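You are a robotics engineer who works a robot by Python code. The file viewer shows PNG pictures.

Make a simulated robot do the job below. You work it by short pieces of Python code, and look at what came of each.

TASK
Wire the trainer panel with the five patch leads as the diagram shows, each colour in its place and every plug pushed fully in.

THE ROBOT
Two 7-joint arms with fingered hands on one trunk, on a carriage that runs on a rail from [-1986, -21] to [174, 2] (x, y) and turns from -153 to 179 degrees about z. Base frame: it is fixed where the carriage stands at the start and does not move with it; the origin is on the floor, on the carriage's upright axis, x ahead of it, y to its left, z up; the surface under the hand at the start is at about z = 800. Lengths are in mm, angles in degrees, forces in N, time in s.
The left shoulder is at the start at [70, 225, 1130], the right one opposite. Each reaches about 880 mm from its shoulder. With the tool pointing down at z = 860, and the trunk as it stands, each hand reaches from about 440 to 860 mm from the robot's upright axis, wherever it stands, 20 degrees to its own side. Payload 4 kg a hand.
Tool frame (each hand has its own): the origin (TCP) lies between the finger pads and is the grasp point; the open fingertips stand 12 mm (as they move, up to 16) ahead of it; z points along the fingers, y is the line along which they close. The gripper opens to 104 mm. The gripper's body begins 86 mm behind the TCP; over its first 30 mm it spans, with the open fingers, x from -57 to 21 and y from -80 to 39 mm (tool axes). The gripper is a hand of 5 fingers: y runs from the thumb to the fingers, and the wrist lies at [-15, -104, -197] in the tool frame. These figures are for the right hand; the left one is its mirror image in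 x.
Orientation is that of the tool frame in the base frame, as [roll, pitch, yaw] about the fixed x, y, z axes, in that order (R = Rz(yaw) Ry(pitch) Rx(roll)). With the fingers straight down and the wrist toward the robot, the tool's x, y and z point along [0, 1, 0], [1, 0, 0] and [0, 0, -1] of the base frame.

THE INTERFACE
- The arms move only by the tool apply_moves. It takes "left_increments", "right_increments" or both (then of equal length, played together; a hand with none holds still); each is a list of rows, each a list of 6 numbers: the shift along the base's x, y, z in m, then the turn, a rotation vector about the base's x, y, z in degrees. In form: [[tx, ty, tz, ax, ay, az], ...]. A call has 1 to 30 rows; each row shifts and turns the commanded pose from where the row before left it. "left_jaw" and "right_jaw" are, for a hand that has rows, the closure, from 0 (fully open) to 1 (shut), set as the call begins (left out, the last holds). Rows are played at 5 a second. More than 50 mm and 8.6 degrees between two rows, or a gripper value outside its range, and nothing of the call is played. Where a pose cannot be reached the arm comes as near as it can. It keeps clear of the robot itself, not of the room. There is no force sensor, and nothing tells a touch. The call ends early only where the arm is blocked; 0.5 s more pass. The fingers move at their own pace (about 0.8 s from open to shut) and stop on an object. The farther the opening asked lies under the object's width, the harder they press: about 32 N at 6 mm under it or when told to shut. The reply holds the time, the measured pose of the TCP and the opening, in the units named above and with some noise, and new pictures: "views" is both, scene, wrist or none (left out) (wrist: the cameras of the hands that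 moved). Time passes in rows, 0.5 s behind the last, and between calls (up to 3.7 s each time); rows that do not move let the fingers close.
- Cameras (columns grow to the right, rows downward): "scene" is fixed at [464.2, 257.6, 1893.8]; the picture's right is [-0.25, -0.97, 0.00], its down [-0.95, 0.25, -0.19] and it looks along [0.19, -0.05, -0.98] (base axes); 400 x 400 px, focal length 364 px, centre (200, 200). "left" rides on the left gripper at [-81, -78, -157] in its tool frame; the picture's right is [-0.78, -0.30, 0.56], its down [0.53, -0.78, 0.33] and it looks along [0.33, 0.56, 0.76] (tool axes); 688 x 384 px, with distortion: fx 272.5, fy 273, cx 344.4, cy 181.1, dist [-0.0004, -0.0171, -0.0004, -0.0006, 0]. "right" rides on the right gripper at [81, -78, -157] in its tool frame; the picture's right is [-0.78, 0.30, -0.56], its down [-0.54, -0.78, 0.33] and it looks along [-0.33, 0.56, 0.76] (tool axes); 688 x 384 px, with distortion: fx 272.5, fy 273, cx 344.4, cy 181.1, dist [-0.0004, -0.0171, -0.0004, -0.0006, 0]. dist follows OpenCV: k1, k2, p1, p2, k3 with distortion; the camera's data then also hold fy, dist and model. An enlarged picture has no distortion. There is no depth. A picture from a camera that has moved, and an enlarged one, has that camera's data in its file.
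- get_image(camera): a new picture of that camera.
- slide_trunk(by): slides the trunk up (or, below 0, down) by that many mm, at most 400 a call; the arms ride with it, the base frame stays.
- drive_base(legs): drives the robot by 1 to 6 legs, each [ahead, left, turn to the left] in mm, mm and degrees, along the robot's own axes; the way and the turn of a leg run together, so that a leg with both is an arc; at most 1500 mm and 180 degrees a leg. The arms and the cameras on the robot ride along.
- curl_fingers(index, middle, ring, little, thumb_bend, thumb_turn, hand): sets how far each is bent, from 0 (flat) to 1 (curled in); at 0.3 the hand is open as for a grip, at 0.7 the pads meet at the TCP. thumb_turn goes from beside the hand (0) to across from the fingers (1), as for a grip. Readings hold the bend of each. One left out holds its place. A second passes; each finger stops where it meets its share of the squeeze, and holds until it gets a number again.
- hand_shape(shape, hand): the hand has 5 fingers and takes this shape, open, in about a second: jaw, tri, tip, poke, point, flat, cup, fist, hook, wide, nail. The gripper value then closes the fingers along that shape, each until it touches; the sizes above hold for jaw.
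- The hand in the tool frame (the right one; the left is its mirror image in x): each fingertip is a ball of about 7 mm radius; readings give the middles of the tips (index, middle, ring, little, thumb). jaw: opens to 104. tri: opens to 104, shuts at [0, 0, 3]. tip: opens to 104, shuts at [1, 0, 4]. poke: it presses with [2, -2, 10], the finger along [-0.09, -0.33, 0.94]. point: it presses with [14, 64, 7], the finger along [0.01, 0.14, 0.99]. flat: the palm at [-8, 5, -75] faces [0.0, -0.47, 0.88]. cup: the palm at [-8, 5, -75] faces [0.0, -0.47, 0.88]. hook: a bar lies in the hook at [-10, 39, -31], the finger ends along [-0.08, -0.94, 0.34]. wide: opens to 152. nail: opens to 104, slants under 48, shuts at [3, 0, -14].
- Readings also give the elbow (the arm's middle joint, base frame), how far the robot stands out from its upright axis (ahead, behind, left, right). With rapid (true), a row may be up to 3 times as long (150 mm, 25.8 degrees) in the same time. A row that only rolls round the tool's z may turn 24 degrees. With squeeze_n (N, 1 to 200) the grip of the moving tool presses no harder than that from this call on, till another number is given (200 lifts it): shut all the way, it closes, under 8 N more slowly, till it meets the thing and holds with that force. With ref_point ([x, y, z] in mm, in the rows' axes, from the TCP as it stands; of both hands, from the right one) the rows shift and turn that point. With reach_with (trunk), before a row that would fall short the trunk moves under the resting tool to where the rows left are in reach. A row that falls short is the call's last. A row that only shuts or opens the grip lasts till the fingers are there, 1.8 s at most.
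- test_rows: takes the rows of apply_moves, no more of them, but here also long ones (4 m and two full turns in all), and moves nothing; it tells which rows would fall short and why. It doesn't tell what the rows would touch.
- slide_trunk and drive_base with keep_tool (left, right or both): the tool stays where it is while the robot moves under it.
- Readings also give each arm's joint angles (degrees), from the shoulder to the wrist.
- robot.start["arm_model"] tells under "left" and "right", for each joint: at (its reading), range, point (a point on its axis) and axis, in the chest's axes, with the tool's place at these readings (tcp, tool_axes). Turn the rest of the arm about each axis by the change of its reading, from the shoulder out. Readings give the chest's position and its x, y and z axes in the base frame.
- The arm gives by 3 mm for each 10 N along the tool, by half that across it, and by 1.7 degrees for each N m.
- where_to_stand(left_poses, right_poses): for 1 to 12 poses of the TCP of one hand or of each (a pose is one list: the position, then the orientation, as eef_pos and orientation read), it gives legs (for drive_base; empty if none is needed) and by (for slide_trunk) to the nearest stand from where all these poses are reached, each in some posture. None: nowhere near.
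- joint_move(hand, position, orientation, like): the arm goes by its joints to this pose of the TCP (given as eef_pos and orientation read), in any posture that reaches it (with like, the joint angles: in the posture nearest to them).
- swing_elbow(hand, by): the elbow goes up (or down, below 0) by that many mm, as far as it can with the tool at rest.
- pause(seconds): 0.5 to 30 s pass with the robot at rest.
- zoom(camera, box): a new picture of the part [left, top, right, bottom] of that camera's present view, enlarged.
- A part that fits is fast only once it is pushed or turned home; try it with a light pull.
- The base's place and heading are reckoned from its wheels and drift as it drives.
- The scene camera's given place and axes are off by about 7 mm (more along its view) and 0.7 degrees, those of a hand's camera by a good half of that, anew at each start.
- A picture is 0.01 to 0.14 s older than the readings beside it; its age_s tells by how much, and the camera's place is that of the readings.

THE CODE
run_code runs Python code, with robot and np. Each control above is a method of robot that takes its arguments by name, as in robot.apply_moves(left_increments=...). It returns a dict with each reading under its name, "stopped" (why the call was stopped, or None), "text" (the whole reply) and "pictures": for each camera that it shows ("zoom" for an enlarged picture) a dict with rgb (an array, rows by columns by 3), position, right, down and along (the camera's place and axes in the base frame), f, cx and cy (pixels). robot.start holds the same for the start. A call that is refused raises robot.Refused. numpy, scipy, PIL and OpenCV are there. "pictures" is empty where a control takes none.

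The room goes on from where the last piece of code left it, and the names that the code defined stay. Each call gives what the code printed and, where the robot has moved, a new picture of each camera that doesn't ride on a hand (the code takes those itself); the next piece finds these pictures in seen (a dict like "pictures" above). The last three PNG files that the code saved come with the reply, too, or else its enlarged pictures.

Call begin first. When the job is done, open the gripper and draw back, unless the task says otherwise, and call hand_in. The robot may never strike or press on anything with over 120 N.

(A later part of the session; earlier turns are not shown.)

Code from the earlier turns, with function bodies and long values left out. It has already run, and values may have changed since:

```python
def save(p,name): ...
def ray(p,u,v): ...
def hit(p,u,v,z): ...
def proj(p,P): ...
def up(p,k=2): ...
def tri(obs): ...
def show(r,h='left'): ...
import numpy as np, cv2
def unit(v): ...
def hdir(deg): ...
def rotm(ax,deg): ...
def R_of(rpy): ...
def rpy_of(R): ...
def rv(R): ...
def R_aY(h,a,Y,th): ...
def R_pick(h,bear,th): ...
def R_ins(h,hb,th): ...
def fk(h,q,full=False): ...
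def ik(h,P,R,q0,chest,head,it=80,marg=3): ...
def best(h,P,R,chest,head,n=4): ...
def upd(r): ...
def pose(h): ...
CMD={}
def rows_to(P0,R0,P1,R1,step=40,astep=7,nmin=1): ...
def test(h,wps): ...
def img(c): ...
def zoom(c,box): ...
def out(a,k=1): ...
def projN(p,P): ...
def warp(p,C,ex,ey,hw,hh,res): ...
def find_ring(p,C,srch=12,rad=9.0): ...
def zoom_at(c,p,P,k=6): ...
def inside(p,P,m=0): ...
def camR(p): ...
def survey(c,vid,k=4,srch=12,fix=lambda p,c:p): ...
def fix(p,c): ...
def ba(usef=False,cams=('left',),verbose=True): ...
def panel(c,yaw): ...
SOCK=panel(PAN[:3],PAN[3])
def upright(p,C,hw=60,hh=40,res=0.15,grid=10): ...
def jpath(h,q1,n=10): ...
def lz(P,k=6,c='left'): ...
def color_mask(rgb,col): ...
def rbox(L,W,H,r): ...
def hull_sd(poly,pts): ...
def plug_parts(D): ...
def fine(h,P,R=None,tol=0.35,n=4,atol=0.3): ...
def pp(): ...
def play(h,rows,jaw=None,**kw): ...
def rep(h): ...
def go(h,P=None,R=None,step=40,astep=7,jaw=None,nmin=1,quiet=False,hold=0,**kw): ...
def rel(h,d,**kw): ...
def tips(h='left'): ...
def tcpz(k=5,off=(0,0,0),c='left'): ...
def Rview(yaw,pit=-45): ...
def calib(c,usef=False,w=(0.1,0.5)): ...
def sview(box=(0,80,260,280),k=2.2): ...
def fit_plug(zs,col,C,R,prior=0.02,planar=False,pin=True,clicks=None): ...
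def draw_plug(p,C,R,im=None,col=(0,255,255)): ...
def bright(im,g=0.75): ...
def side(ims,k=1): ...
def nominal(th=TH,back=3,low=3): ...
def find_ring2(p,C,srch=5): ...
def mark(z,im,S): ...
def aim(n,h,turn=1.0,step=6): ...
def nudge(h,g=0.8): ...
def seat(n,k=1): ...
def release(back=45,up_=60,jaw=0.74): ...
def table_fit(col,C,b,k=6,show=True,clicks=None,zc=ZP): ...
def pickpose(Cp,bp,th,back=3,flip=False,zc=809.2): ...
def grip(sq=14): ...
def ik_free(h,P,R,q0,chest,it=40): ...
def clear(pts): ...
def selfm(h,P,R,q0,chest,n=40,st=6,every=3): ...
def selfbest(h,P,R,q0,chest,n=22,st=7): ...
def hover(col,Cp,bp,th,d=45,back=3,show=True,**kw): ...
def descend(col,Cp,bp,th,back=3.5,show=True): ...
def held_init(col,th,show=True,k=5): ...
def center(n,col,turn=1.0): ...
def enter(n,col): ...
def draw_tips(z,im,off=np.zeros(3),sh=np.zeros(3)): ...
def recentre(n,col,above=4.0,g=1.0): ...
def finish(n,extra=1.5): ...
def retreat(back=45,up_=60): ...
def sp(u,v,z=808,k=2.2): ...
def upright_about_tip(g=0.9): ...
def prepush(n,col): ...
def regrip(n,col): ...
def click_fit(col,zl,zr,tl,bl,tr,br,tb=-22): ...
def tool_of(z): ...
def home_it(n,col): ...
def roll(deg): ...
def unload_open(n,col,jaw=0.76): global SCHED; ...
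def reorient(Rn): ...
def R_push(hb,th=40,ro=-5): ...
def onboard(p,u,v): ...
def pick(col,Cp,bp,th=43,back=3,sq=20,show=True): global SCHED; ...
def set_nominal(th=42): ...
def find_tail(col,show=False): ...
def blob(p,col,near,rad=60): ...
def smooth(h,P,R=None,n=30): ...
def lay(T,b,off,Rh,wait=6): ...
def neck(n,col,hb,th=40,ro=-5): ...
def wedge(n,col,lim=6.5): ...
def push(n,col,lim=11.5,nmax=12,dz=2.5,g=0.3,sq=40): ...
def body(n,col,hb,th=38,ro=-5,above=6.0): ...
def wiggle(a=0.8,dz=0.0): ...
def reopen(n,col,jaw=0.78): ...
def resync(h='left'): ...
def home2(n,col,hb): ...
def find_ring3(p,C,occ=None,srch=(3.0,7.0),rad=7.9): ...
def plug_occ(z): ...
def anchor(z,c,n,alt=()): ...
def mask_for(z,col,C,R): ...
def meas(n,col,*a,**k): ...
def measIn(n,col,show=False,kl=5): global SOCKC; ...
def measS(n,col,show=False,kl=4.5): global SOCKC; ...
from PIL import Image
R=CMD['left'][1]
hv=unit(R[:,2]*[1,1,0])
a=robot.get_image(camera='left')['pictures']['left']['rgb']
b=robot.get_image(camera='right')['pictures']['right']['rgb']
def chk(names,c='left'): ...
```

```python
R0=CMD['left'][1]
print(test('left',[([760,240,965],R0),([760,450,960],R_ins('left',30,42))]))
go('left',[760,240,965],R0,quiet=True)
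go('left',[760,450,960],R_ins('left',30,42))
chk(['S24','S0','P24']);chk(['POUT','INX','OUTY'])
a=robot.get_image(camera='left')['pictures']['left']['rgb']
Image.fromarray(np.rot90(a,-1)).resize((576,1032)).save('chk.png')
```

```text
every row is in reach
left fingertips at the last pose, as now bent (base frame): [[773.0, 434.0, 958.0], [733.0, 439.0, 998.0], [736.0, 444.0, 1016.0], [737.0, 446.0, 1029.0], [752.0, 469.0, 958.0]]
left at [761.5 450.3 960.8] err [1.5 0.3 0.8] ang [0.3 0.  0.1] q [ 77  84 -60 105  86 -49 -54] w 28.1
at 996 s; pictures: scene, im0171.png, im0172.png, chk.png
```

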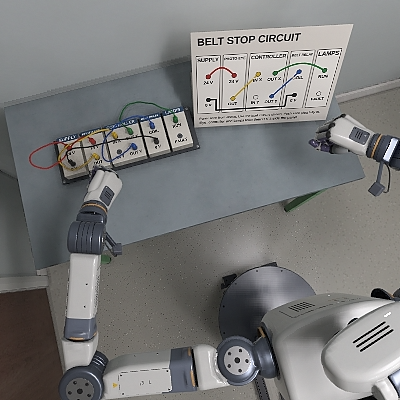

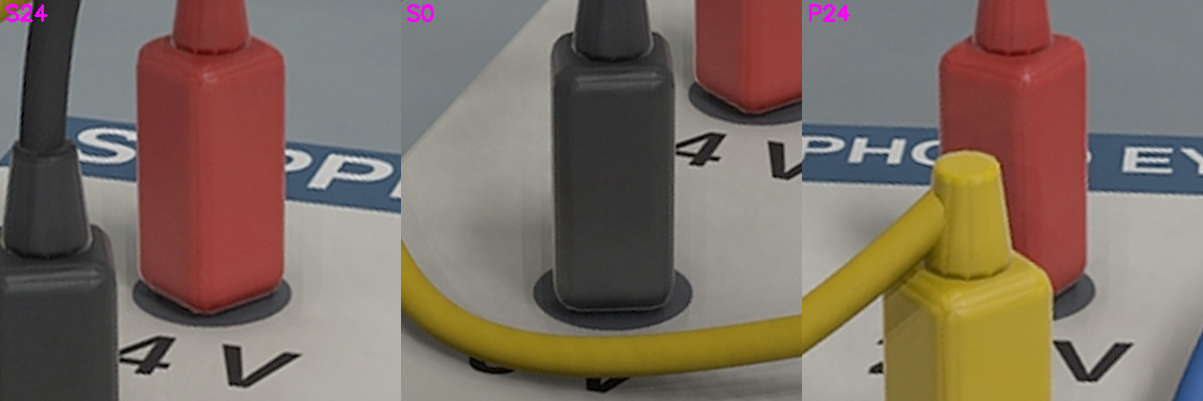

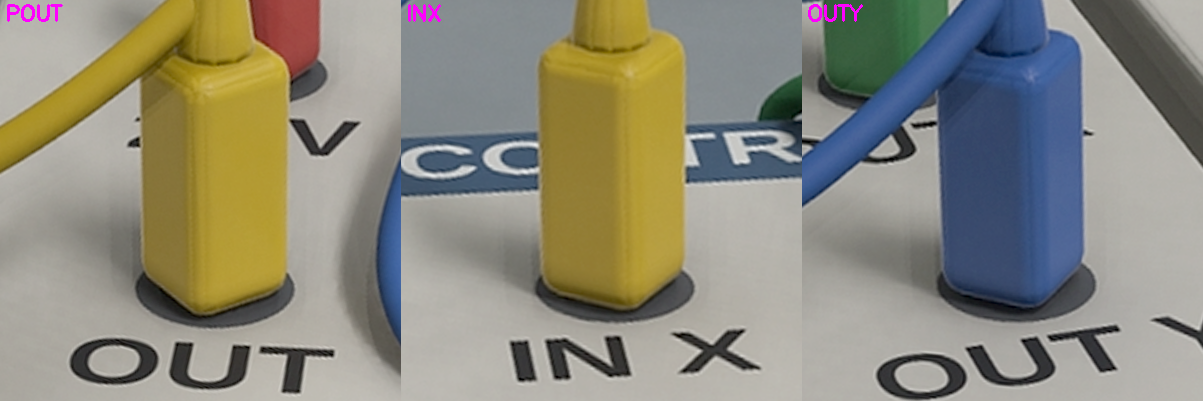

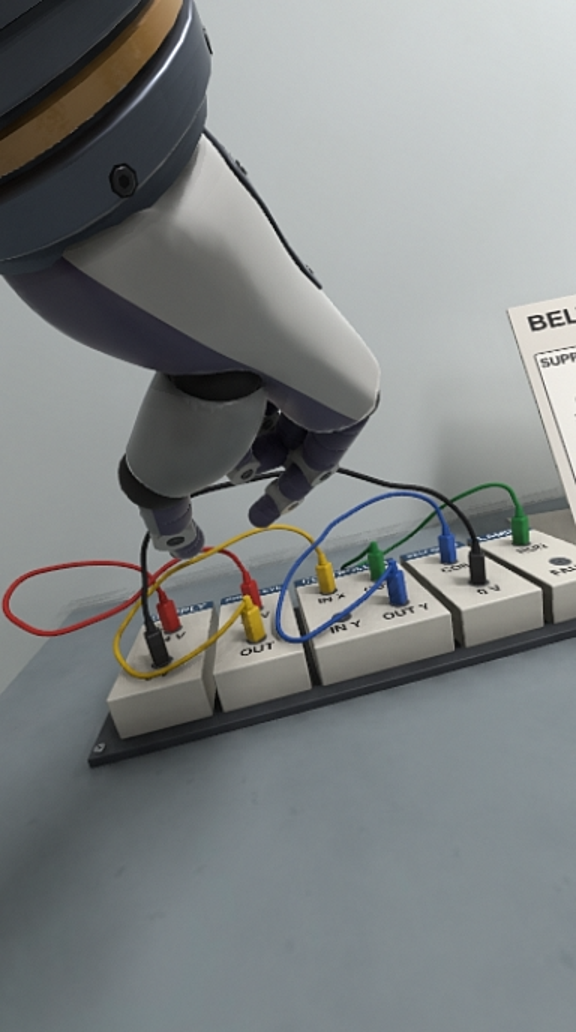

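```python
go('left',[760,410,960],R_ins('left',30,42))
chk(['P24','S24','S0'])
```

```text
left at [761.  410.6 959.8] err [ 1.   0.6 -0.2] ang [ 0.3 -0.   0.2] q [ 77  81 -60 110  79 -51 -45] w 28.1
at 997 s; pictures: scene, im0173.png
```

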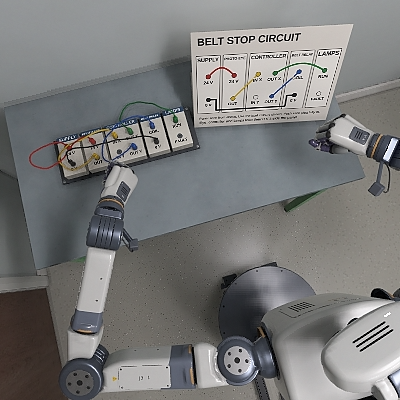

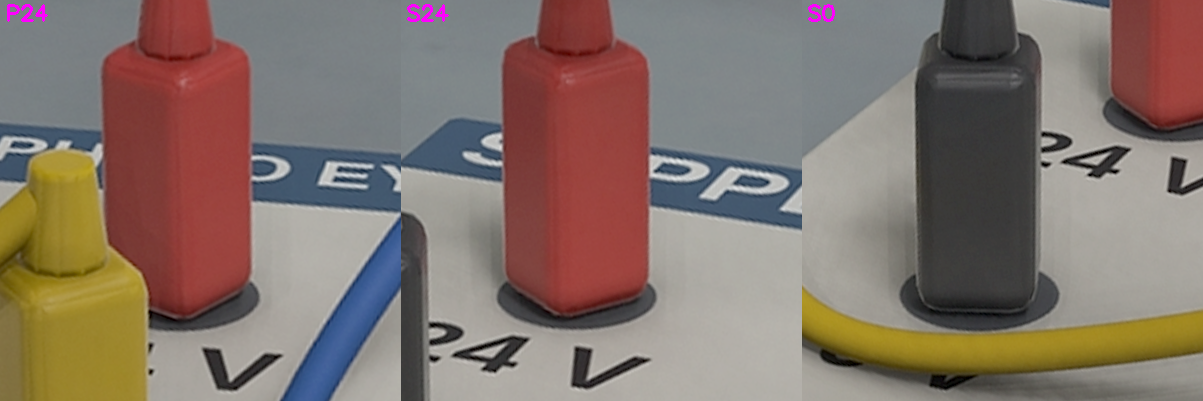

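```python
print(test('left',[([690,420,1030],R_ins('left',25,42))]))
go('left',[690,420,1030],R_ins('left',25,42))
print(test('right',[([660,-170,1030],Rview(40,-30))]))
go('right',[660,-170,1030],Rview(40,-30))
r=robot.hand_shape(shape='jaw',hand='left');print(r['stopped'])
r=robot.hand_shape(shape='jaw',hand='right');print(r['stopped'])
r=robot.apply_moves(left_increments=[[0]*6]*3,right_increments=[[0]*6]*3,left_jaw=0,right_jaw=0)
r=robot.pause(seconds=3);print(r['text'][:1500])
p=sview((10,80,250,260),2.0)
chk(['S0','POUT','B0'])
```

```text
every row is in reach
left fingertips at the last pose, as now bent (base frame): [[701.0, 403.0, 1027.0], [661.0, 411.0, 1067.0], [665.0, 416.0, 1085.0], [666.0, 418.0, 1098.0], [683.0, 440.0, 1028.0]]
left at [ 690.6  419.6 1030. ] err [ 0.6 -0.4  0. ] ang [ 0.2  0.1 -0.1] q [ 82  90 -52 114  97 -60 -55] w 28.1
every row is in reach
right fingertips at the last pose, as now bent (base frame): [[638.0, -222.0, 1046.0], [645.0, -226.0, 1033.0], [649.0, -236.0, 1021.0], [654.0, -244.0, 1012.0], [660.0, -182.0, 1061.0]]
right at [ 659.3 -170.6 1030.7] err [-0.7 -0.6  0.7] ang [ 0.1  0.3 -0.1] q [ 22  79 -18 129 140  -5   1] w 0.1
None
None
clock: 1005.7
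left_eef_pos: [690.5, 419.7, 1029.9]
left_orientation: [-179.6, -48.0, 24.6]
left_width: 98.1
left_shape: jaw
left_bend: [0.31, 0.3, 0.3, 0.32, 0.34, 0.97]
left_fingertips: [[-5.8, 58.0, 3.8], [11.9, 59.4, 4.3], [26.9, 60.8, -0.2], [43.3, 56.0, -17.5], [0.4, -59.3, 1.8]]
left_joint angles: [81.9, 90.0, -52.5, 113.8, 96.8, -59.5, -55.3]
left_elbow: [259.7, 568.1, 1024.8]
right_eef_pos: [659.4, -170.6, 1028.8]
right_orientation: [114.9, -54.5, 146.9]
right_width: 96.8
right_shape: jaw
right_bend: [0.3, 0.3, 0.3, 0.33, 0.35, 0.97]
right_fingertips: [[6.5, 57.7, 3.1], [-11.4, 59.5, 3.7], [-26.6, 60.6, -0.5], [-43.4, 54.0, -18.0], [0.0, -59.2, 0.4]]
right_joint angles: [22.8, 79.0, -18.5, 129.0, 139.9, -5.2, 0.9]
right_elbow: [291.5, -552.2, 959.4]
trunk travel left (down, up): [-513.0, 427.0]
robot x, y, heading: [175.9, 2.2, 0.4]
stands out: [570.0, 2381.0, 628.0, 632.0]
chest position: [174.5, 0.8, 1015.5]
chest axes: [[1.0, 0.0017, 0.0], [-0.0017, 1.0, 0.0], [0.0, 0.0, 1.0]]
at 1006 s; pictures: scene, im0174.png, im0175.png
```

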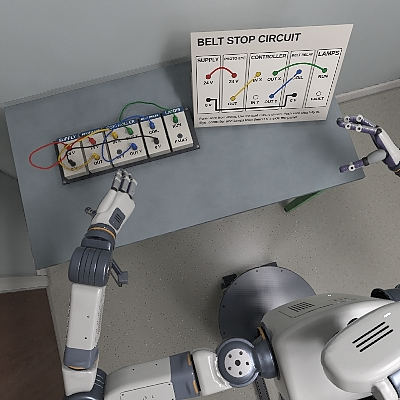

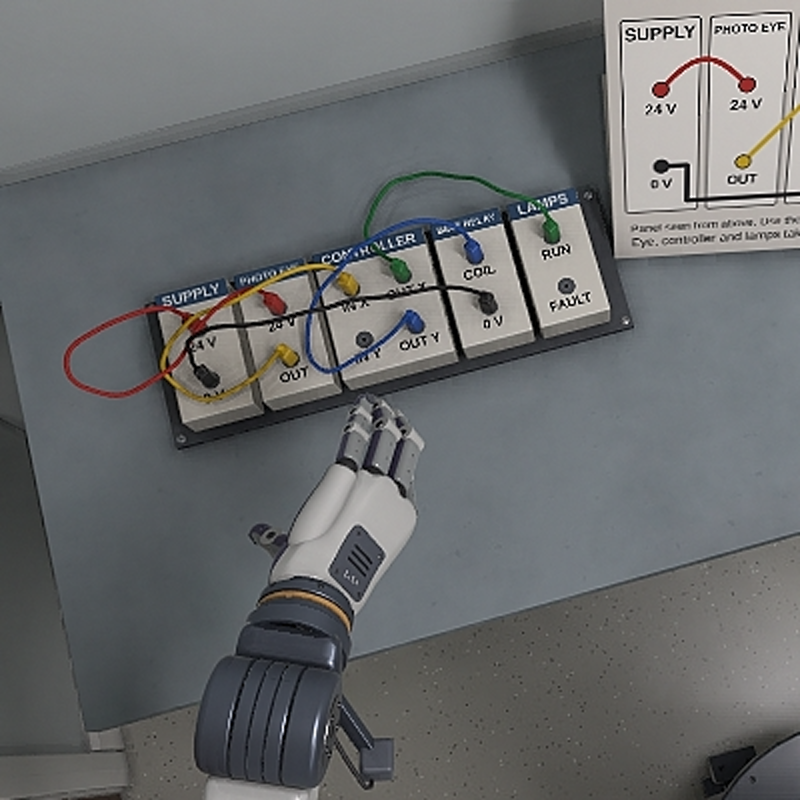

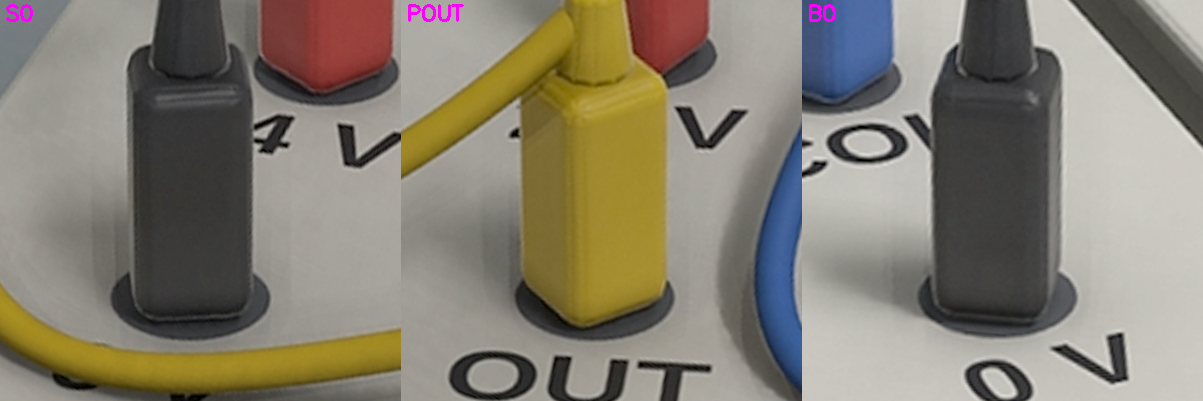

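Request:
hand_in()

```text
Handed in.
```

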